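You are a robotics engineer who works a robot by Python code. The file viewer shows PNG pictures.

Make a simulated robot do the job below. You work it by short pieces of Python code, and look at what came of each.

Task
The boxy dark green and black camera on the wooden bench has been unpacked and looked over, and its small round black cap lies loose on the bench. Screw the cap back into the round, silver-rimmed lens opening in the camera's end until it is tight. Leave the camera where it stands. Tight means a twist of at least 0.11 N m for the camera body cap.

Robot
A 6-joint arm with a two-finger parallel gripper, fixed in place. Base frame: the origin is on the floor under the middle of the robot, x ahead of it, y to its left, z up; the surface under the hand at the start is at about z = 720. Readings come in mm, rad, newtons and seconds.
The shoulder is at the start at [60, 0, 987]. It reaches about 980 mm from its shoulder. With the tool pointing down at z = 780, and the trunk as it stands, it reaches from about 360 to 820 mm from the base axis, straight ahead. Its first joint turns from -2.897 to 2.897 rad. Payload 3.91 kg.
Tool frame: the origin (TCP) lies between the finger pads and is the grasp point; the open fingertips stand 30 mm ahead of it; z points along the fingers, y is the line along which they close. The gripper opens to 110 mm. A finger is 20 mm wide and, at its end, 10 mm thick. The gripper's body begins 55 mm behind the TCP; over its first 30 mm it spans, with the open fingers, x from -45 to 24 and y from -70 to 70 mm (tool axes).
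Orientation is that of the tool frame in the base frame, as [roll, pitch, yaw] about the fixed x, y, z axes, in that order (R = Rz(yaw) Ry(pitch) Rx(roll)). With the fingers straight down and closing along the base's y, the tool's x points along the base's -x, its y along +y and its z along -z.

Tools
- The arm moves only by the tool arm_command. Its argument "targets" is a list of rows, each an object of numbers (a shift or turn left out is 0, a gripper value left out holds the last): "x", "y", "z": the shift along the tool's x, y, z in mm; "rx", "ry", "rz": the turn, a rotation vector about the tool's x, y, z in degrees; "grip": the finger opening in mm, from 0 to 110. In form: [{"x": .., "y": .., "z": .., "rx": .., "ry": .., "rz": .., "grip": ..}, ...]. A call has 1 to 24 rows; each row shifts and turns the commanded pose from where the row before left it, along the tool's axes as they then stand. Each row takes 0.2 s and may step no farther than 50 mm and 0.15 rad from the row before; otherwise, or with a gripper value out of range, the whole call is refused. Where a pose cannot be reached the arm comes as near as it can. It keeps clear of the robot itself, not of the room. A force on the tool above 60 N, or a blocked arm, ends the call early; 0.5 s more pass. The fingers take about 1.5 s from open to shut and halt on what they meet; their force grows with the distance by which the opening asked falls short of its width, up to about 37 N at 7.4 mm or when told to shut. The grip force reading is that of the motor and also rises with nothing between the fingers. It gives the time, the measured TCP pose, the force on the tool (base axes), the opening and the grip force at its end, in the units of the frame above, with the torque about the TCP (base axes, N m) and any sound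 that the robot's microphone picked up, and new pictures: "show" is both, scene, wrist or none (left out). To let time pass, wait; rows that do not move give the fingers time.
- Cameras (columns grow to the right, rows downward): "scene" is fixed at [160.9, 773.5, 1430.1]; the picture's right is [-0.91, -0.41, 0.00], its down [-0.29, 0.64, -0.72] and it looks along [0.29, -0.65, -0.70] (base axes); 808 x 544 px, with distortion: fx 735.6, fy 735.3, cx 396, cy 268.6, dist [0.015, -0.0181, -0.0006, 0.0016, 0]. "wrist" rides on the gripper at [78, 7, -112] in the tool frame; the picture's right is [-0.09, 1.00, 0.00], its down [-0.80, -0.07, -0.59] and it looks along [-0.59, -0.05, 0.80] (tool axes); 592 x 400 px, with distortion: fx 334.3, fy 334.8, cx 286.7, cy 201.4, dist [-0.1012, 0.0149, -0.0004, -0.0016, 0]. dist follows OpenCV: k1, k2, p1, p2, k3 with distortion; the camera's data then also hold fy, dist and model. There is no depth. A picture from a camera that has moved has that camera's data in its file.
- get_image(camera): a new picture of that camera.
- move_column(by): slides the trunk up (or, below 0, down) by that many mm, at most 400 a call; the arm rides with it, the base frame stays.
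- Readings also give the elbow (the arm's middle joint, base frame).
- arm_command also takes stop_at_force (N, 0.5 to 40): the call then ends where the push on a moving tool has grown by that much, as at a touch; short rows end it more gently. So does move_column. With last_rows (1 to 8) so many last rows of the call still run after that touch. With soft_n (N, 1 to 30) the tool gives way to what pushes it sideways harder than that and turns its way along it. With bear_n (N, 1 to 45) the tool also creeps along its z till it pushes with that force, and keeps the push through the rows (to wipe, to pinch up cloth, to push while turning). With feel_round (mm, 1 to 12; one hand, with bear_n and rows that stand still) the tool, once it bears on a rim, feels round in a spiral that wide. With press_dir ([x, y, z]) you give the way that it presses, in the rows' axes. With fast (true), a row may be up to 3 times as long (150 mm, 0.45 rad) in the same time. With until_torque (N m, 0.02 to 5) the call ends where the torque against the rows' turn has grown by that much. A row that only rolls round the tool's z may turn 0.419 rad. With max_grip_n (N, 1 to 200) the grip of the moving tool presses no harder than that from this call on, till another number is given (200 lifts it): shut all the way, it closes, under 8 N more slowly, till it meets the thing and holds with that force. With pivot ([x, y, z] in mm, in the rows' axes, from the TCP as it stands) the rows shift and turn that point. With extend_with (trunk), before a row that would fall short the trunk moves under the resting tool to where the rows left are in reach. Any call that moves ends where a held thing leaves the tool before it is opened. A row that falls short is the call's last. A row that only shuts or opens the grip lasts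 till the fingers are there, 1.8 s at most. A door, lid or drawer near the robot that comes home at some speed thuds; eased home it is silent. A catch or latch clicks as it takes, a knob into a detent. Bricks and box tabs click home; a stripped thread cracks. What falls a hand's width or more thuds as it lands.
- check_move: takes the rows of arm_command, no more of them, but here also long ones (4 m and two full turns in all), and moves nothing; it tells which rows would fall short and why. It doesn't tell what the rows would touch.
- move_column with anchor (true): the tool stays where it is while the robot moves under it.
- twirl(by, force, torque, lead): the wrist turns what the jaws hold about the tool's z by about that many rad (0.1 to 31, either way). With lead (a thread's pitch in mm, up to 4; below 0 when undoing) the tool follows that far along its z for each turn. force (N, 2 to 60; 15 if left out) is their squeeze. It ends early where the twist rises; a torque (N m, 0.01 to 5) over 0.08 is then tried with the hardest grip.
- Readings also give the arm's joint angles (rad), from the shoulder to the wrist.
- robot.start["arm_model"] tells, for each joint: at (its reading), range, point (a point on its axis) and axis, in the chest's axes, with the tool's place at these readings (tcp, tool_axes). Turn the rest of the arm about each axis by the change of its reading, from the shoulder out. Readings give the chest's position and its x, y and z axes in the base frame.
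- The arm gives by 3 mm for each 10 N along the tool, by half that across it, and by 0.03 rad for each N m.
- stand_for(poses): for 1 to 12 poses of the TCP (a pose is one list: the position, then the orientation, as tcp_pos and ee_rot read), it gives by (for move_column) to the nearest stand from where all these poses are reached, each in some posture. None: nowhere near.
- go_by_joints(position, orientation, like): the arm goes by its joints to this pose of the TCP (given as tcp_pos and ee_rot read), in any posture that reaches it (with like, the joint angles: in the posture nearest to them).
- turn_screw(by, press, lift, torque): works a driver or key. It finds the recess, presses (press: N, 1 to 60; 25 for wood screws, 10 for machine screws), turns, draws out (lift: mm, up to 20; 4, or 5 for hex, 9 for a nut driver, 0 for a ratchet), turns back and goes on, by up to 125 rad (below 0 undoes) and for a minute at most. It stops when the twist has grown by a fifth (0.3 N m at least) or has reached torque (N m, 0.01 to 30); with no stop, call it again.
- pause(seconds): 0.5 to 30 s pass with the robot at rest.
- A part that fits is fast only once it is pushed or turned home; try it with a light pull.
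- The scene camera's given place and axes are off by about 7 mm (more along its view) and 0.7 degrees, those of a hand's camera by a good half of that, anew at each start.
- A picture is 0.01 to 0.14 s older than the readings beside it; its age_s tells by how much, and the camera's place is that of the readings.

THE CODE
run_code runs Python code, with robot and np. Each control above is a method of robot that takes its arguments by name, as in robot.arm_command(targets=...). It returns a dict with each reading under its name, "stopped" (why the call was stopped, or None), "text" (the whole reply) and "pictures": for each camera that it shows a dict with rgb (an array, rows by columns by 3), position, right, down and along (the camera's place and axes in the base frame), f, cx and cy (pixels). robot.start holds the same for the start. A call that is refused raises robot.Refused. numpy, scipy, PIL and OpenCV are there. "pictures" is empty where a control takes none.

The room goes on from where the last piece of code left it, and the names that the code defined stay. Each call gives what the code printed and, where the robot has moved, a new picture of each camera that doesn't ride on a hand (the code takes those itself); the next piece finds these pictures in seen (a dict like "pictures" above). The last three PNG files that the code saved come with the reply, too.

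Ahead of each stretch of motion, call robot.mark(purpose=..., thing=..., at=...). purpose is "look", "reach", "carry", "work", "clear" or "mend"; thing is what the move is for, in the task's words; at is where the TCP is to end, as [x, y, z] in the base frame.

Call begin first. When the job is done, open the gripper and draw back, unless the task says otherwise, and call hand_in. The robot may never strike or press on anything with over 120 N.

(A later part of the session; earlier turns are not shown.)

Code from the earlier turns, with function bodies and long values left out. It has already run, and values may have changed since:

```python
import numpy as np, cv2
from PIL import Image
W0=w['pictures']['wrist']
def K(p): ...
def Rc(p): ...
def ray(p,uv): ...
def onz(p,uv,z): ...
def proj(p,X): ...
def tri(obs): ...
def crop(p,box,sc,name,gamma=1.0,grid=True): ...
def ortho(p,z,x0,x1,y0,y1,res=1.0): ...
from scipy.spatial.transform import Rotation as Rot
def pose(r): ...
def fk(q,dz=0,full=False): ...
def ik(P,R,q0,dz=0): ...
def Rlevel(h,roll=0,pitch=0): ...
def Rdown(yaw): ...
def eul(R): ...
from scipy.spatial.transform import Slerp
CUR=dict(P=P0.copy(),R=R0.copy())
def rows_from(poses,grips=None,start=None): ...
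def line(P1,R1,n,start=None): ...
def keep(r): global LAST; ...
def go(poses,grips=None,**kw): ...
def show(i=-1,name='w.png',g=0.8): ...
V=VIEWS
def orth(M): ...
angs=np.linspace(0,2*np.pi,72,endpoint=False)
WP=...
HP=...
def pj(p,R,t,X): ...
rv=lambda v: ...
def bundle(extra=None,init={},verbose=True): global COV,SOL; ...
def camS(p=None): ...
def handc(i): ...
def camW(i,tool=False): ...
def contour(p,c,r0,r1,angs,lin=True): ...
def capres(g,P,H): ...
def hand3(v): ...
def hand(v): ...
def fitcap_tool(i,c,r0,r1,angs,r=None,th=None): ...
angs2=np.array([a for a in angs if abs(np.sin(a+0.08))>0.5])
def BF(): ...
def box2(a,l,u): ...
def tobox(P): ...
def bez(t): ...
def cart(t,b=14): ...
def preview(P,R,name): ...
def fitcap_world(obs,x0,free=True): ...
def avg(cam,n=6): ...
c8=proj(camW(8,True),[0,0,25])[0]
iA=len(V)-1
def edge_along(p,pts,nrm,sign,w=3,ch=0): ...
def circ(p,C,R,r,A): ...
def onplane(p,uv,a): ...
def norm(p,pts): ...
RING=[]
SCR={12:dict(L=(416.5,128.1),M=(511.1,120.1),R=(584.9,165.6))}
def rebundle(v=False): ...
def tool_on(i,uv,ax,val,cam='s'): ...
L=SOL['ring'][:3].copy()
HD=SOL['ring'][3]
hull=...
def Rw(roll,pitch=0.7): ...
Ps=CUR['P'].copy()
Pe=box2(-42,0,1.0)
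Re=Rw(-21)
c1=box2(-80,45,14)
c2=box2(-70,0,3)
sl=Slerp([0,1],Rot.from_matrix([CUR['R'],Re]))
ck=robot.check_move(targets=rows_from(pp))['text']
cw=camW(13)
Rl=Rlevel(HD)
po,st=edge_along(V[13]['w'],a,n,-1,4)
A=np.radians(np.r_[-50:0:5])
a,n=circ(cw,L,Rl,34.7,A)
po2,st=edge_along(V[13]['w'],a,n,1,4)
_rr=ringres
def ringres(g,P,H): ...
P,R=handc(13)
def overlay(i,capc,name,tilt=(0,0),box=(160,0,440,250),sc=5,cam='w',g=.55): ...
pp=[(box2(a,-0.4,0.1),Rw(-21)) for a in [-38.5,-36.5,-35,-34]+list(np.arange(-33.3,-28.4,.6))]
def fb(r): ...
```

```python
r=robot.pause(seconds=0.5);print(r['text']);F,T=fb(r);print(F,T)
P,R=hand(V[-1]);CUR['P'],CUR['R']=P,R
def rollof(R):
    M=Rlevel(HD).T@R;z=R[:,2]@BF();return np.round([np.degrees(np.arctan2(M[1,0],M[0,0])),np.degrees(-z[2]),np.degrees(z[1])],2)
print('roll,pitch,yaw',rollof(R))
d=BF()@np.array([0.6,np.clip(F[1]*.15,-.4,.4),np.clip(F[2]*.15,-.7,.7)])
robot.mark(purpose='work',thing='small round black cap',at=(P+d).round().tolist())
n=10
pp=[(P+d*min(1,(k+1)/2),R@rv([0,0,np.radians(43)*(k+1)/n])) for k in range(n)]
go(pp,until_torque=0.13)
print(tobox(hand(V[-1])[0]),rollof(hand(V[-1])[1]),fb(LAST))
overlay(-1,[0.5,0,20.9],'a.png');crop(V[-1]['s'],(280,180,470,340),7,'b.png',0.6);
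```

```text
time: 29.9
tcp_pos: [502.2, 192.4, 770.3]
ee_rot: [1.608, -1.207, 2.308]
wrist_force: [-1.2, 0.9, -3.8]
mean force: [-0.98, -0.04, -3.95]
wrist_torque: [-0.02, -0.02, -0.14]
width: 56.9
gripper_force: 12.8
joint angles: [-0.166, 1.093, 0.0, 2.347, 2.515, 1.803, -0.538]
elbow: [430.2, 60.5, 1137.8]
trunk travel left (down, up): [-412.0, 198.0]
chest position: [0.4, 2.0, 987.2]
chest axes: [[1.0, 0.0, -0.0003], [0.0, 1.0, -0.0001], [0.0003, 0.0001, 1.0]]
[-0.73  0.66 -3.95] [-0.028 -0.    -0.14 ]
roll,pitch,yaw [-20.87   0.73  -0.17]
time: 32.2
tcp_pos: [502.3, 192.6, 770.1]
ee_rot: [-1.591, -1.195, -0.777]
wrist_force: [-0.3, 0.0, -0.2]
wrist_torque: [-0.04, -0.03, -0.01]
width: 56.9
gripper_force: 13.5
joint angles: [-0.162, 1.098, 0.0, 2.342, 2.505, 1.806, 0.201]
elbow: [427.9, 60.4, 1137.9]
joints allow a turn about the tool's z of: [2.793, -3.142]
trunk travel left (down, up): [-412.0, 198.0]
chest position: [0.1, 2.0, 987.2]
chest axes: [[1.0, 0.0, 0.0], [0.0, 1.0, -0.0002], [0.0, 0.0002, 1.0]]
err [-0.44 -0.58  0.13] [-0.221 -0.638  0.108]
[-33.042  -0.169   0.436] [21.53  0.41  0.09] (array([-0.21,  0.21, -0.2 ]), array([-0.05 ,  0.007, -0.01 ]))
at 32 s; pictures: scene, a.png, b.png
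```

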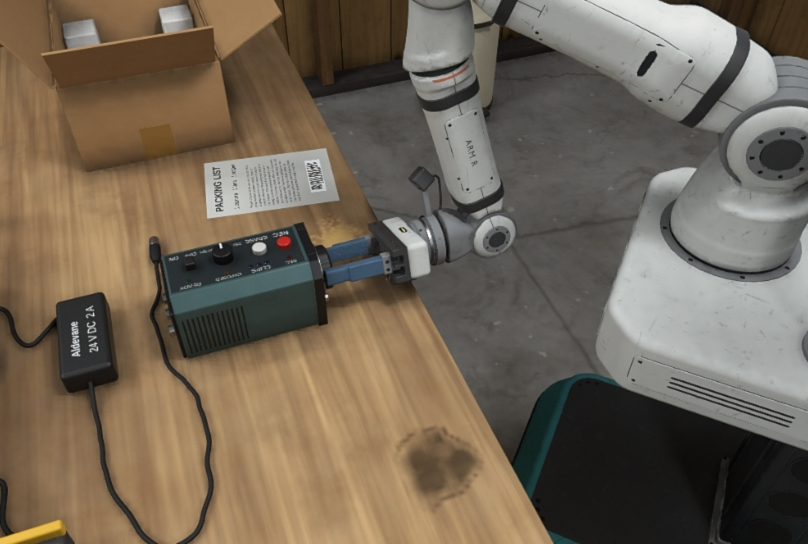

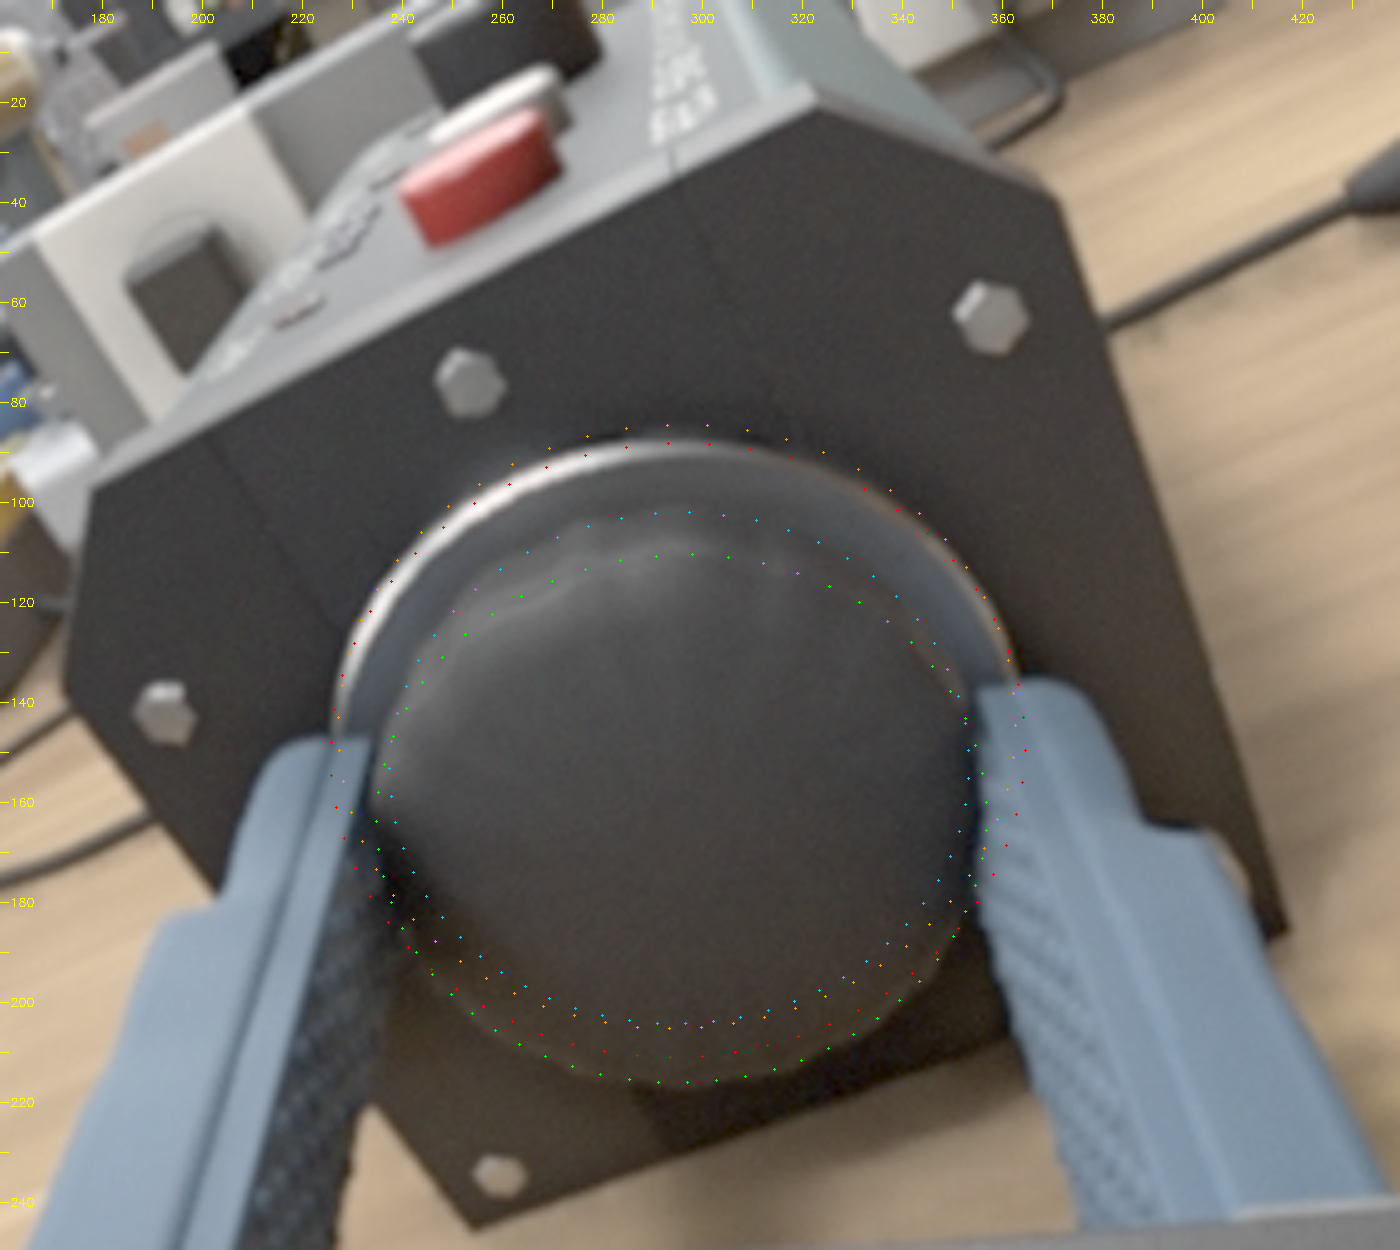

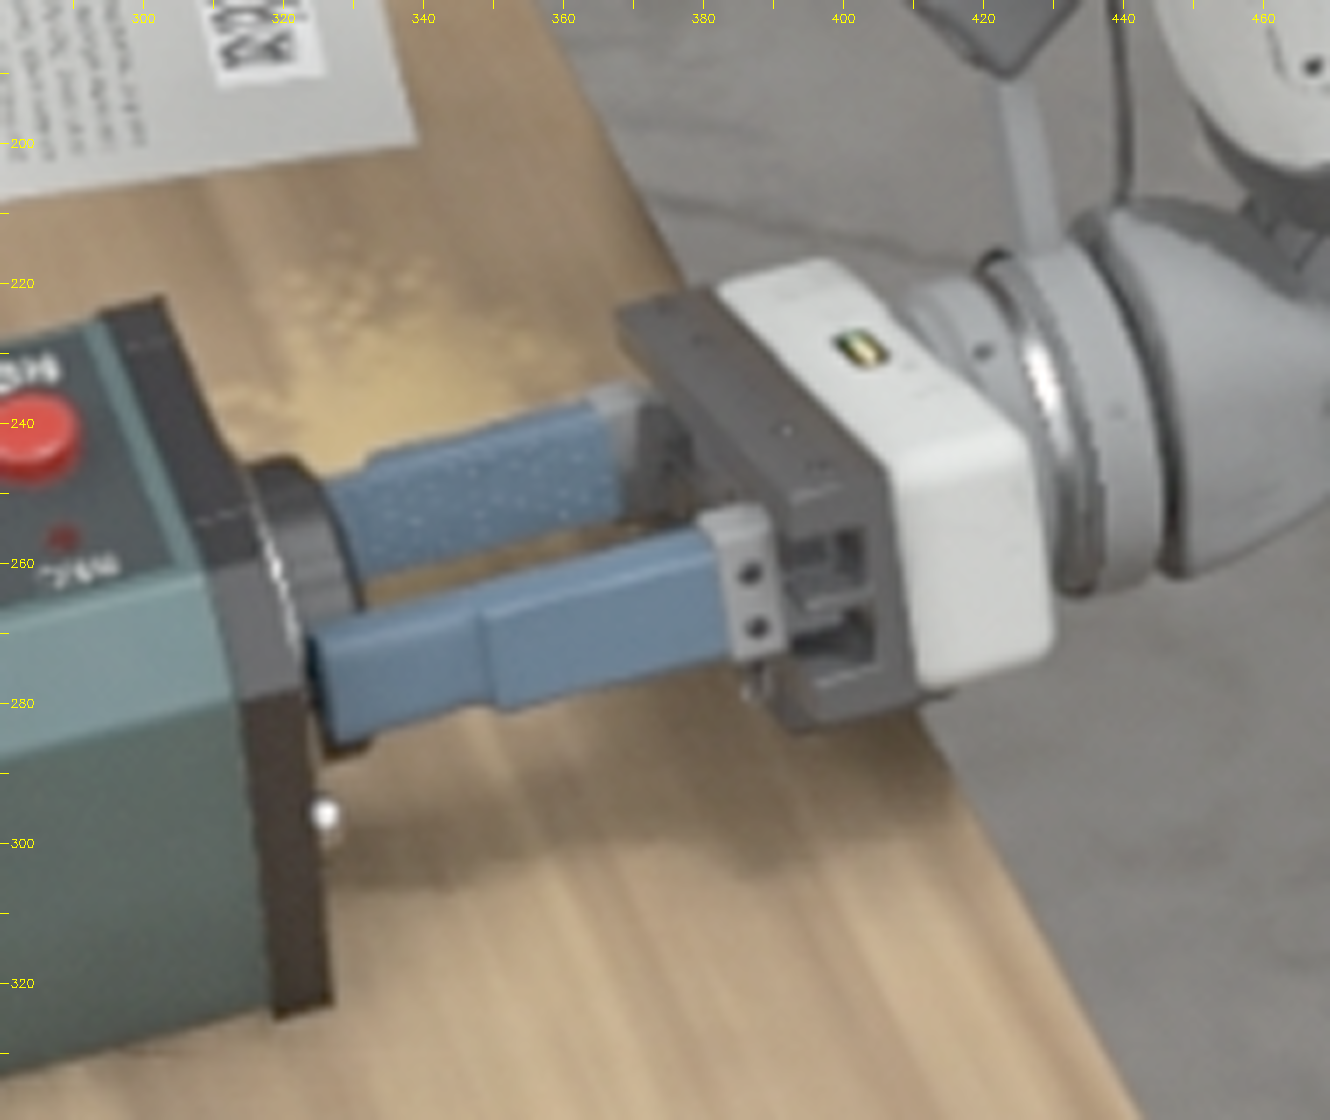

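```python
def shift(i,ref=6):
    out=[]
    for (x0,y0,x1,y1) in[(245,228,305,280),(175,245,235,295)]:
        a=cv2.cvtColor(V[ref]['s']['rgb'],cv2.COLOR_RGB2GRAY).astype('f4');b=cv2.cvtColor(V[i]['s']['rgb'],cv2.COLOR_RGB2GRAY).astype('f4')
        M=np.array([[1,0,x0],[0,1,y0]],'f4');_,M=cv2.findTransformECC(a[y0:y1,x0:x1],b,M,cv2.MOTION_TRANSLATION);out.append((M[:,2]-[x0,y0]).round(2))
    return out
print([shift(i) for i in(12,13,14,15)])
robot.mark(purpose='work',thing='small round black cap',at=box2(-34,0,0).round().tolist())
r=robot.arm_command(targets=[dict(z=-0.35)]*5+[{}]*3,stop_at_force=2);print(r['text']);keep(r)
print(tobox(hand(V[-1])[0]),rollof(hand(V[-1])[1]),fb(LAST),shift(-1))
```

```text
[[array([ 0.01, -0.  ]), array([-0.05,  0.08])], [array([ 0.02, -0.  ]), array([-0.06,  0.08])], [array([ 0.2 , -0.03]), array([0.12, 0.05])], [array([ 0.18, -0.04]), array([0.11, 0.02])]]
time: 33.5
tcp_pos: [502.3, 192.6, 770.1]
ee_rot: [-1.586, -1.196, -0.776]
wrist_force: [-1.2, 0.4, 1.6]
wrist_torque: [0.0, 0.02, -0.02]
width: 56.9
gripper_force: 13.3
joint angles: [-0.162, 1.098, 0.0, 2.342, 2.505, 1.806, 0.199]
elbow: [427.9, 60.4, 1137.9]
joints allow a turn about the tool's z of: [2.793, -3.142]
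trunk travel left (down, up): [-412.0, 198.0]
chest position: [0.2, 1.9, 987.2]
chest axes: [[1.0, 0.0, -0.0001], [0.0, 1.0, 0.0], [0.0001, 0.0, 1.0]]
stopped in row 4: the force on the tool changed by as much as was asked; the commanded pose now lies on the row's line, as far along as the tool got
[-33.049  -0.153   0.428] [21.46  0.35  0.2 ] (array([-0.58,  1.13,  1.6 ]), array([ 0.014,  0.014, -0.02 ])) [array([ 0.18, -0.05]), array([0.12, 0.01])]
at 33 s; pictures: scene
```

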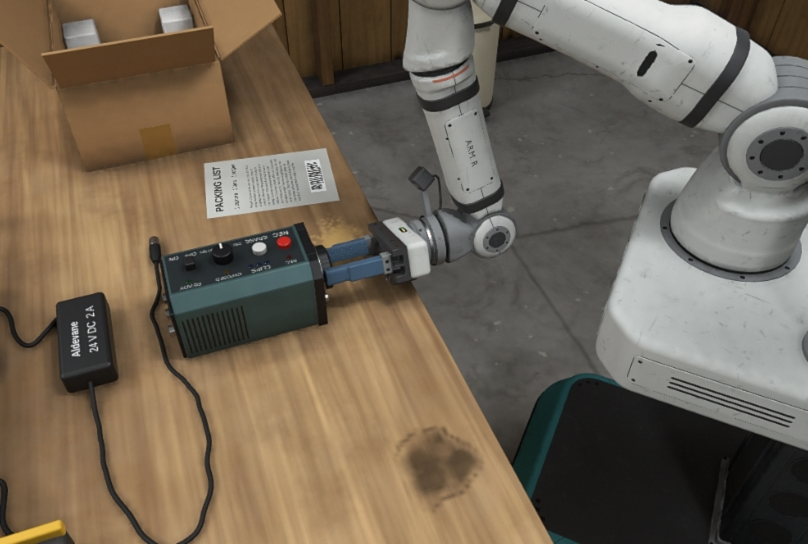

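```python
X,e=tri([(camW(13),(206.7,139.3)),(camW(14),(203.7,147.5)),(camS(),(326.5,297))]);print(tobox(X),e)
X,e=tri([(camW(13),(206.7,139.3)),(camW(0),(253.3,51.0))]);print(tobox(X),e)
print('W1 left edge',tobox(onz(camW(1),(266.5,208.5),763.5)))
print(tobox(onplane(camW(13),(196.7,138),-1)),tobox(onplane(camW(13),(216.7,141),-1)))
crop(V[1]['w'],(255,170,300,260),12,'a.png',0.7);crop(V[0]['w'],(200,30,280,120),12,'b.png',0.7);
```

```text
[ 0.853 45.179 -7.435] [array([-0.5, -0.6]), array([-0.3,  1.2]), array([-0.3, -0.3])]
[ 0.538 44.811 -7.54 ] [array([ 0., -0.]), array([ 0., -0.])]
W1 left edge [-1.162 46.773 -5.738]
[-1.    49.729 -7.31 ] [-1.    39.52  -6.289]
at 33 s; pictures: a.png, b.png
```

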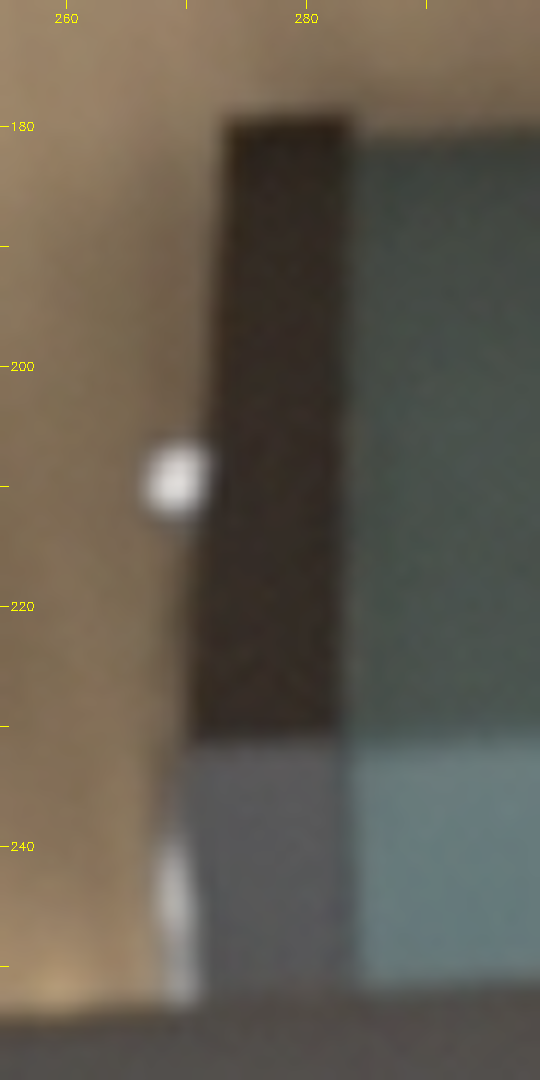

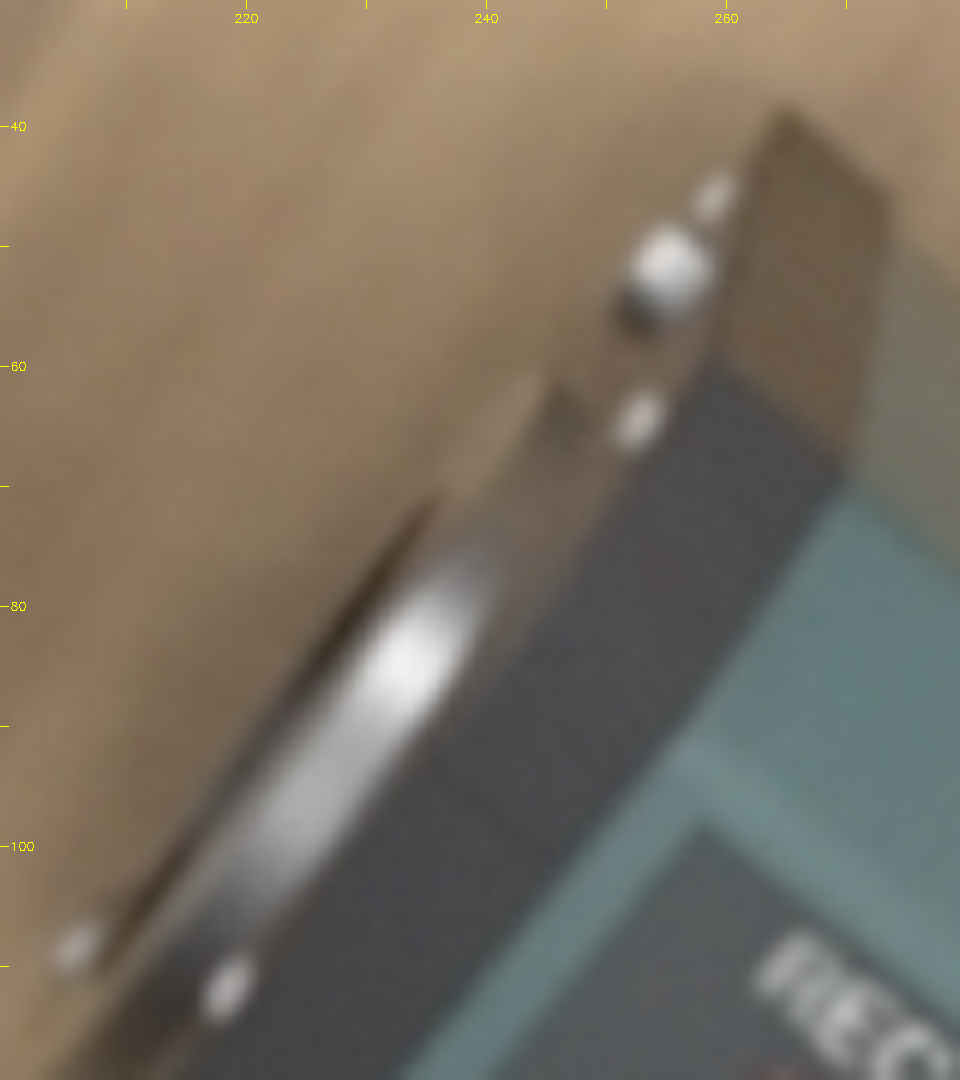

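```python
TGT=np.array([-33.0,0.0,0.55]);TURN=[42.4]
def st(tag,r):
    keep(r);P,R=hand(V[-1]);print(tag,'t',r['time'],tobox(P).round(2),rollof(R),fb(r),'w',r['width'],r['gripper_force'],r['stopped'],[l for l in r['text'].split('\n') if 'sound' in l or 'hear' in l]);return P,R
def regrip(force=6,to=-22):
    P,R=hand(V[-1]);ro=rollof(R);tot=to-ro[0]
    e=box2(*TGT)-P; e=e if np.linalg.norm(e)>0.5 else e*0
    Rg=Rw(ro[0],0.4);ev=np.degrees(Rot.from_matrix(R.T@Rg).as_rotvec());ev=ev if np.linalg.norm(ev[:2])>0.45 else ev*0
    d=R.T@e
    rows=[dict(grip=64),dict(x=float(d[0]),y=float(d[1]),z=float(d[2]),rx=float(ev[0]),ry=float(ev[1]),rz=float(tot*.18))]+[dict(rz=float(tot*k)) for k in(.32,.32,.18)]
    r=robot.arm_command(targets=rows);st('back',r)
    if r['stopped']: return r
    r=robot.arm_command(targets=[dict(grip=0)],max_grip_n=force);st('grip',r);return r
def stroke(tq=0.10,to=22,n=9):
    P,R=hand(V[-1]);r0=rollof(R)[0]
    r=robot.arm_command(targets=[dict(rz=float((to-r0)/n))]*n,until_torque=tq);P,R=st('turn',r)
    TURN.append(rollof(R)[0]-r0);print('total',round(sum(TURN)),'cam shift',shift(-1));return r
robot.mark(purpose='work',thing='small round black cap',at=box2(*TGT).round().tolist())
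r=regrip()
crop(V[-2]['w'],(160,0,440,250),4,'a.png',.55)
if not r['stopped'] and 55<r['width']<60: r=stroke()
crop(V[-1]['w'],(160,0,440,250),4,'b.png',.55);
```

```text
back t 35.2 [-32.18   0.35   0.5 ] [-21.73   0.65   0.11] (array([-0.15,  0.56, -0.4 ]), array([ 0.007, -0.007,  0.   ])) w 63.8 0.1 None []
grip t 36.2 [-32.4   -0.23   1.24] [-21.74   0.64   0.08] (array([ 0.39, -0.46,  0.43]), array([ 0.022, -0.049,  0.03 ])) w 56.7 9.2 None []
turn t 37.8 [-32.29   0.28   1.47] [-8.22  0.48  0.01] (array([-0.63, -0.5 ,  0.2 ]), array([ 0.008, -0.049,  0.04 ])) w 56.7 8.3 stopped in row 4: the torque grew by the amount asked; the commanded pose is now the measured one []
total 56 cam shift [array([ 0.16, -0.02]), array([0.1 , 0.02])]
at 38 s; pictures: scene, a.png, b.png
```

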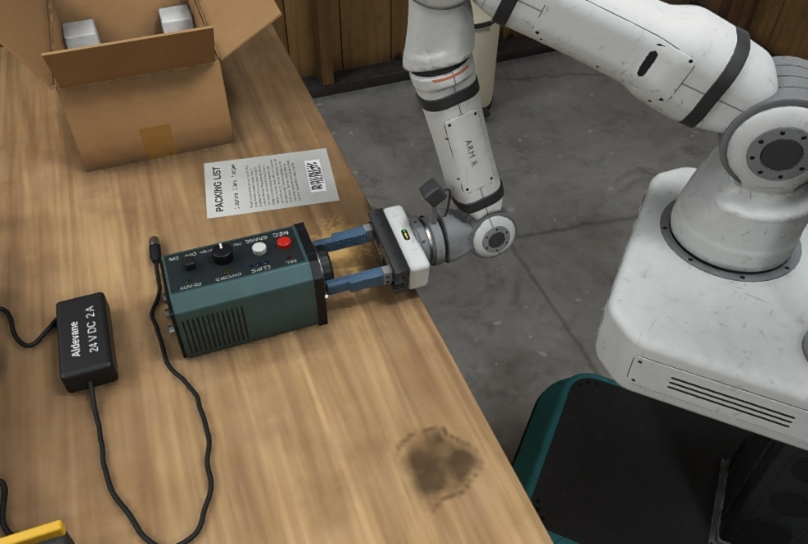

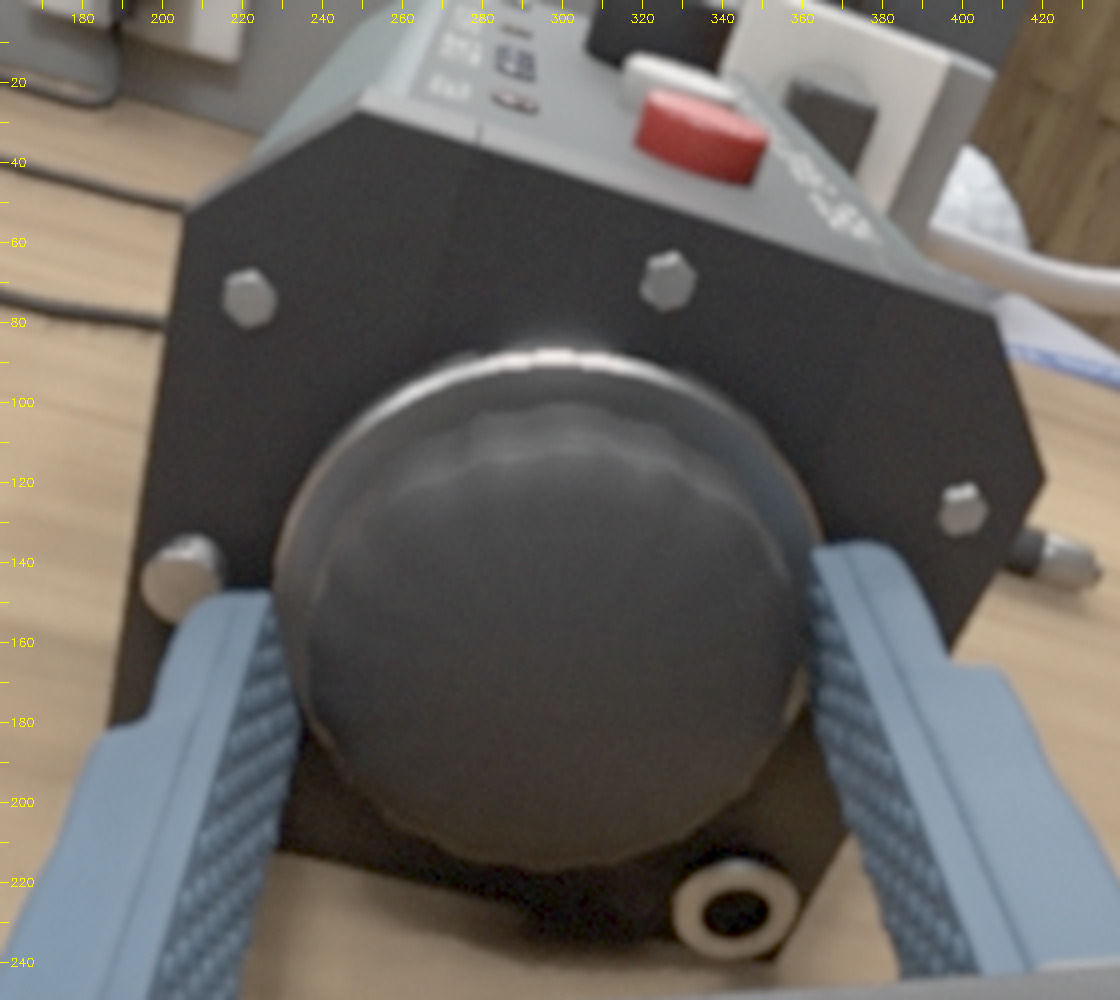

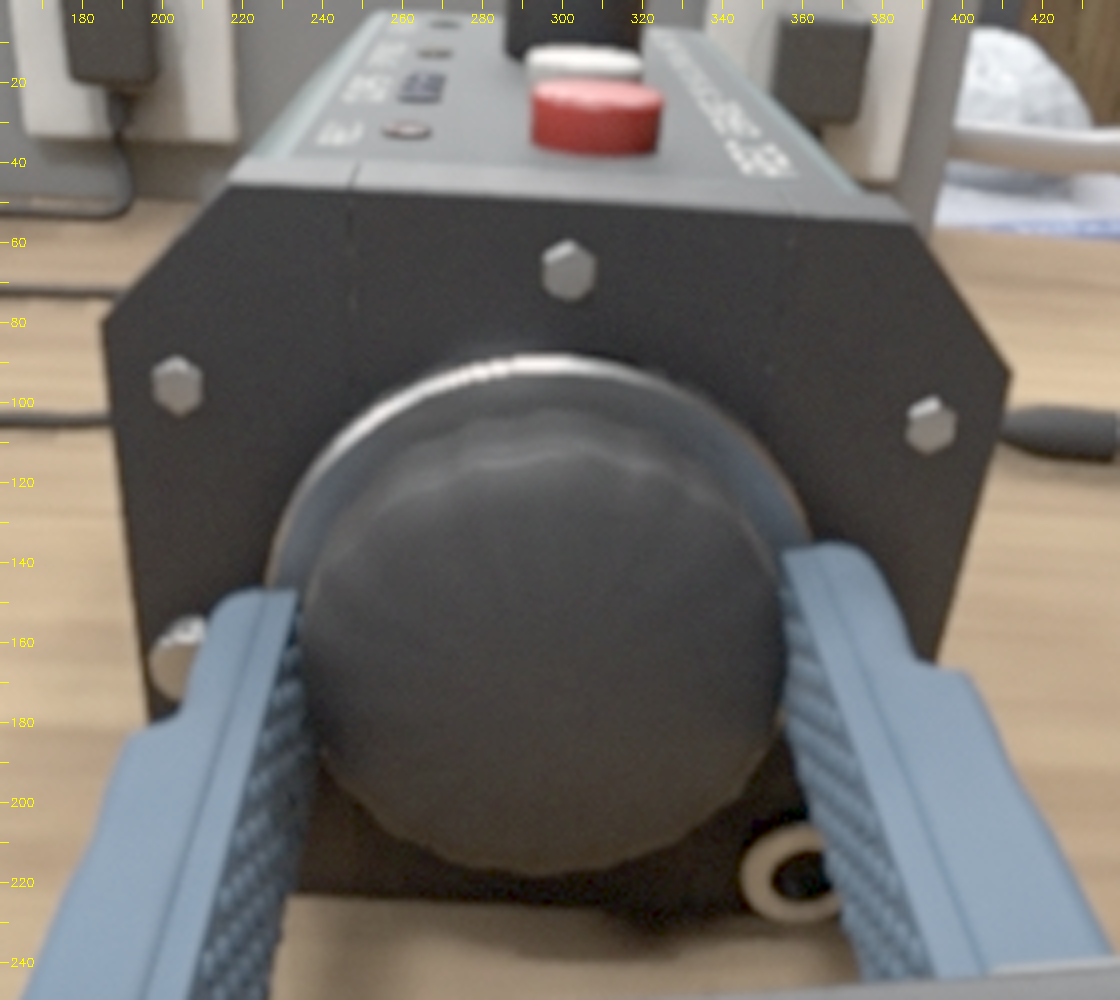

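```python
robot.mark(purpose='work',thing='small round black cap',at=box2(*TGT).round().tolist())
r=stroke(0.15,22,8);print(r['text'])
def strip(ids,name):
    Image.fromarray(np.vstack([crop(V[i]['w'],(220,80,372,150),8,name,.5) for i in ids])).save(name)
strip([-3,-2,-1],'a.png')
```

```text
turn t 38.8 [-32.19  -0.47   0.3 ] [-1.66  0.1   0.22] (array([-0.15,  0.71,  2.3 ]), array([ 0.078, -0.006,  0.01 ])) w 56.8 6.5 stopped in row 3: the torque grew by the amount asked; the commanded pose is now the measured one []
total 62 cam shift [array([ 0.17, -0.02]), array([0.1 , 0.02])]
time: 38.8
tcp_pos: [503.2, 192.8, 768.8]
ee_rot: [1.612, -1.541, 2.311]
wrist_force: [-0.6, 0.4, 2.3]
wrist_torque: [0.06, 0.05, 0.01]
width: 56.8
gripper_force: 6.5
joint angles: [-0.164, 1.101, 0.0, 2.339, 2.506, 1.812, -0.204]
elbow: [428.1, 62.2, 1135.0]
joints allow a turn about the tool's z of: [3.142, -2.793]
trunk travel left (down, up): [-412.0, 198.0]
chest position: [0.1, 1.9, 987.2]
chest axes: [[1.0, 0.0, 0.0], [0.0, 1.0, 0.0], [0.0, 0.0, 1.0]]
stopped in row 3: the torque grew by the amount asked; the commanded pose is now the measured one
at 39 s; pictures: scene, a.png
```

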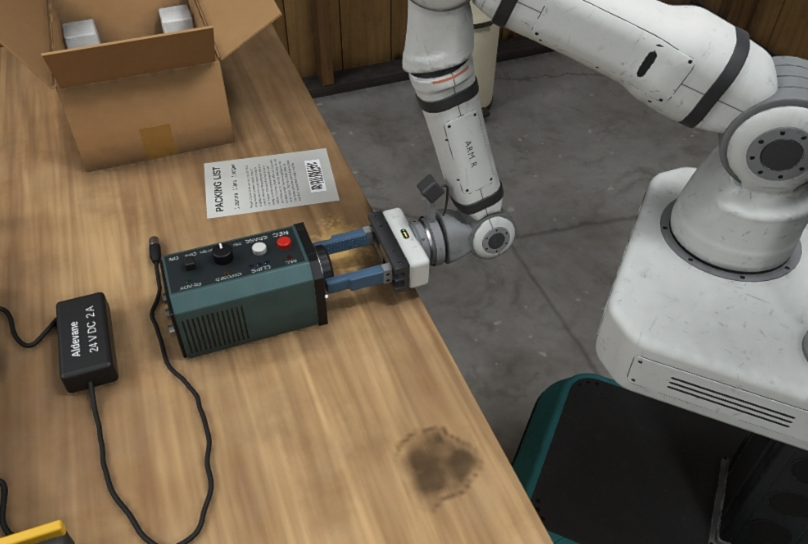

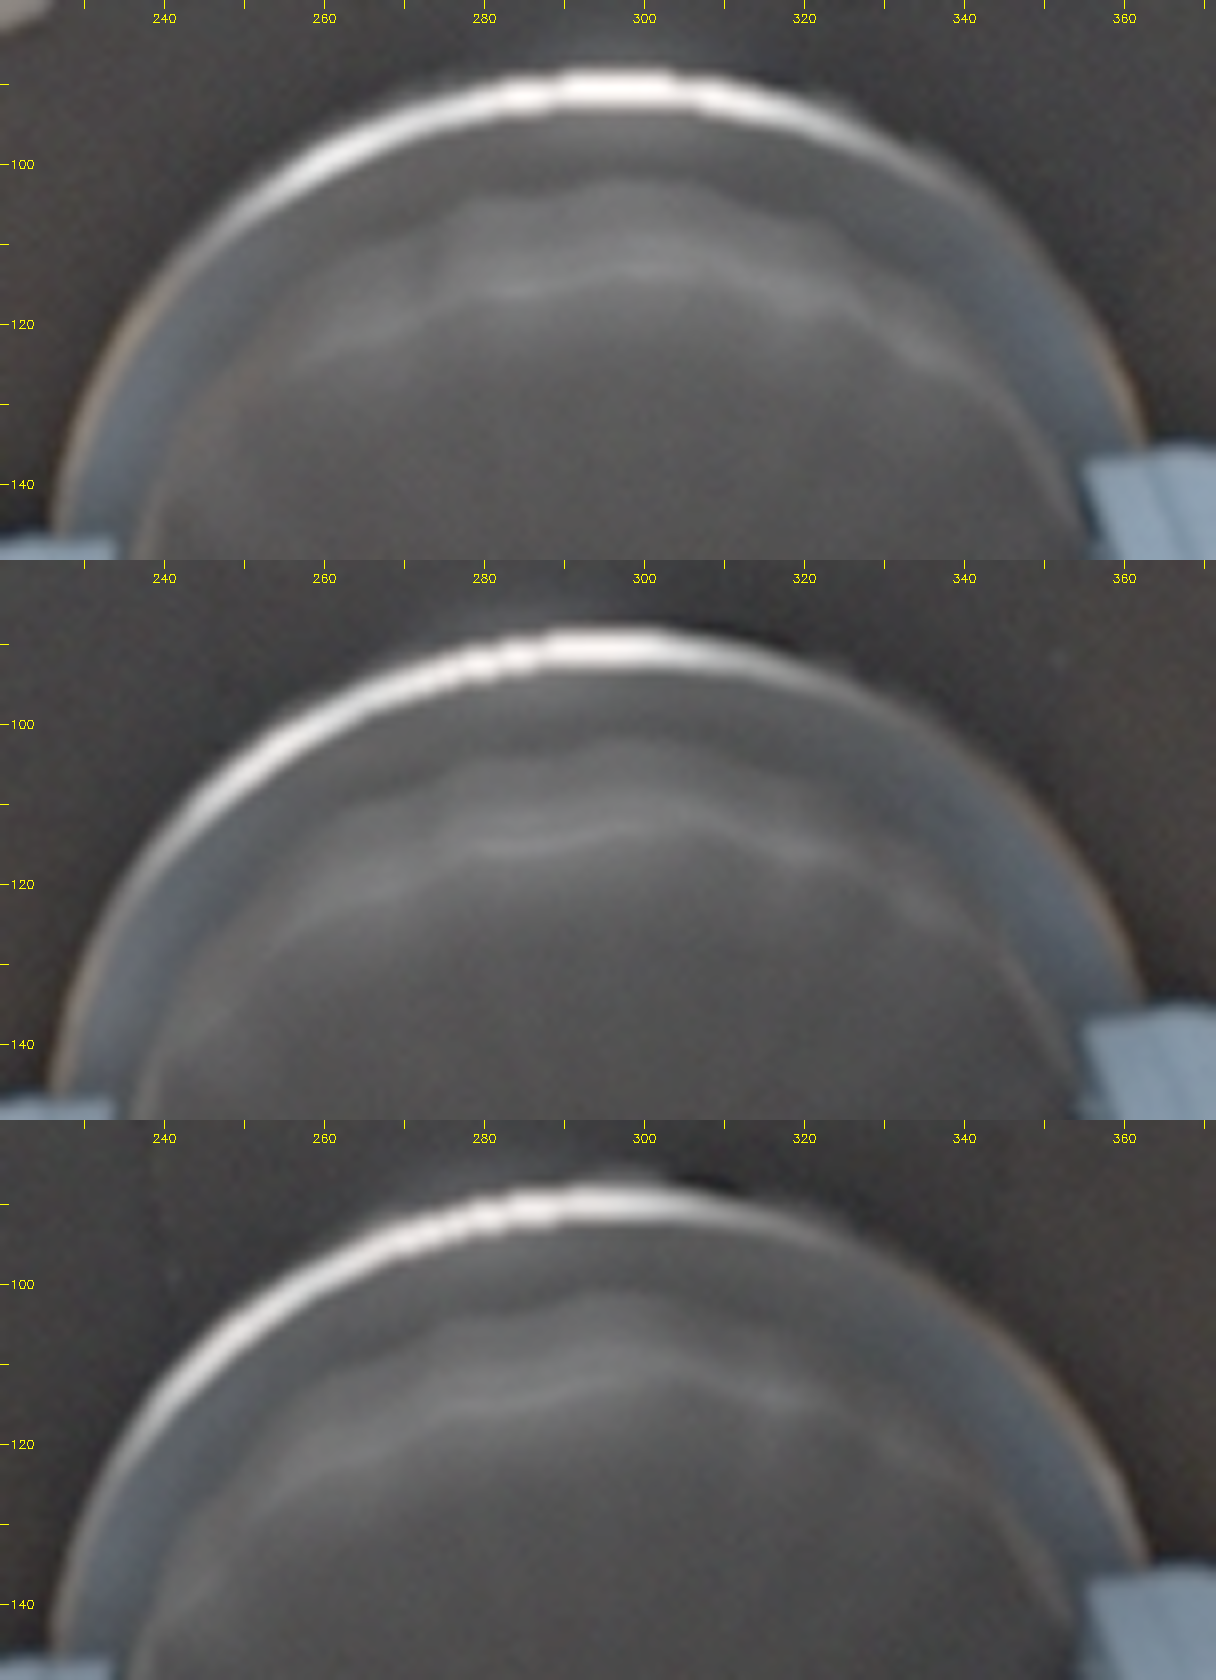

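```python
V[-1]['w']['rgb']=avg('wrist',10)['rgb'].round().astype(np.uint8);sA=avg('scene',10);V[-1]['s']['rgb']=sA['rgb'].round().astype(np.uint8)
def stretch(p,box,sc,lo,hi):
    im=np.clip((p['rgb'][box[1]:box[3],box[0]:box[2]].astype(float)-lo)/(hi-lo),0,1)**.8
    return cv2.resize((im*255).astype(np.uint8),None,fx=sc,fy=sc,interpolation=cv2.INTER_CUBIC)
Image.fromarray(stretch(V[-1]['w'],(170,30,430,245),6,10,130)).save('a.png')
Image.fromarray(np.hstack([stretch(V[i]['s'],(300,230,345,310),12,10,200) for i in(6,15,len(V)-1)])).save('b.png')
Image.fromarray(stretch(V[17]['w'],(170,15,430,245),6,10,130)).save('c.png')
print(len(V))
```

```text
21
at 39 s; pictures: a.png, b.png, c.png
```

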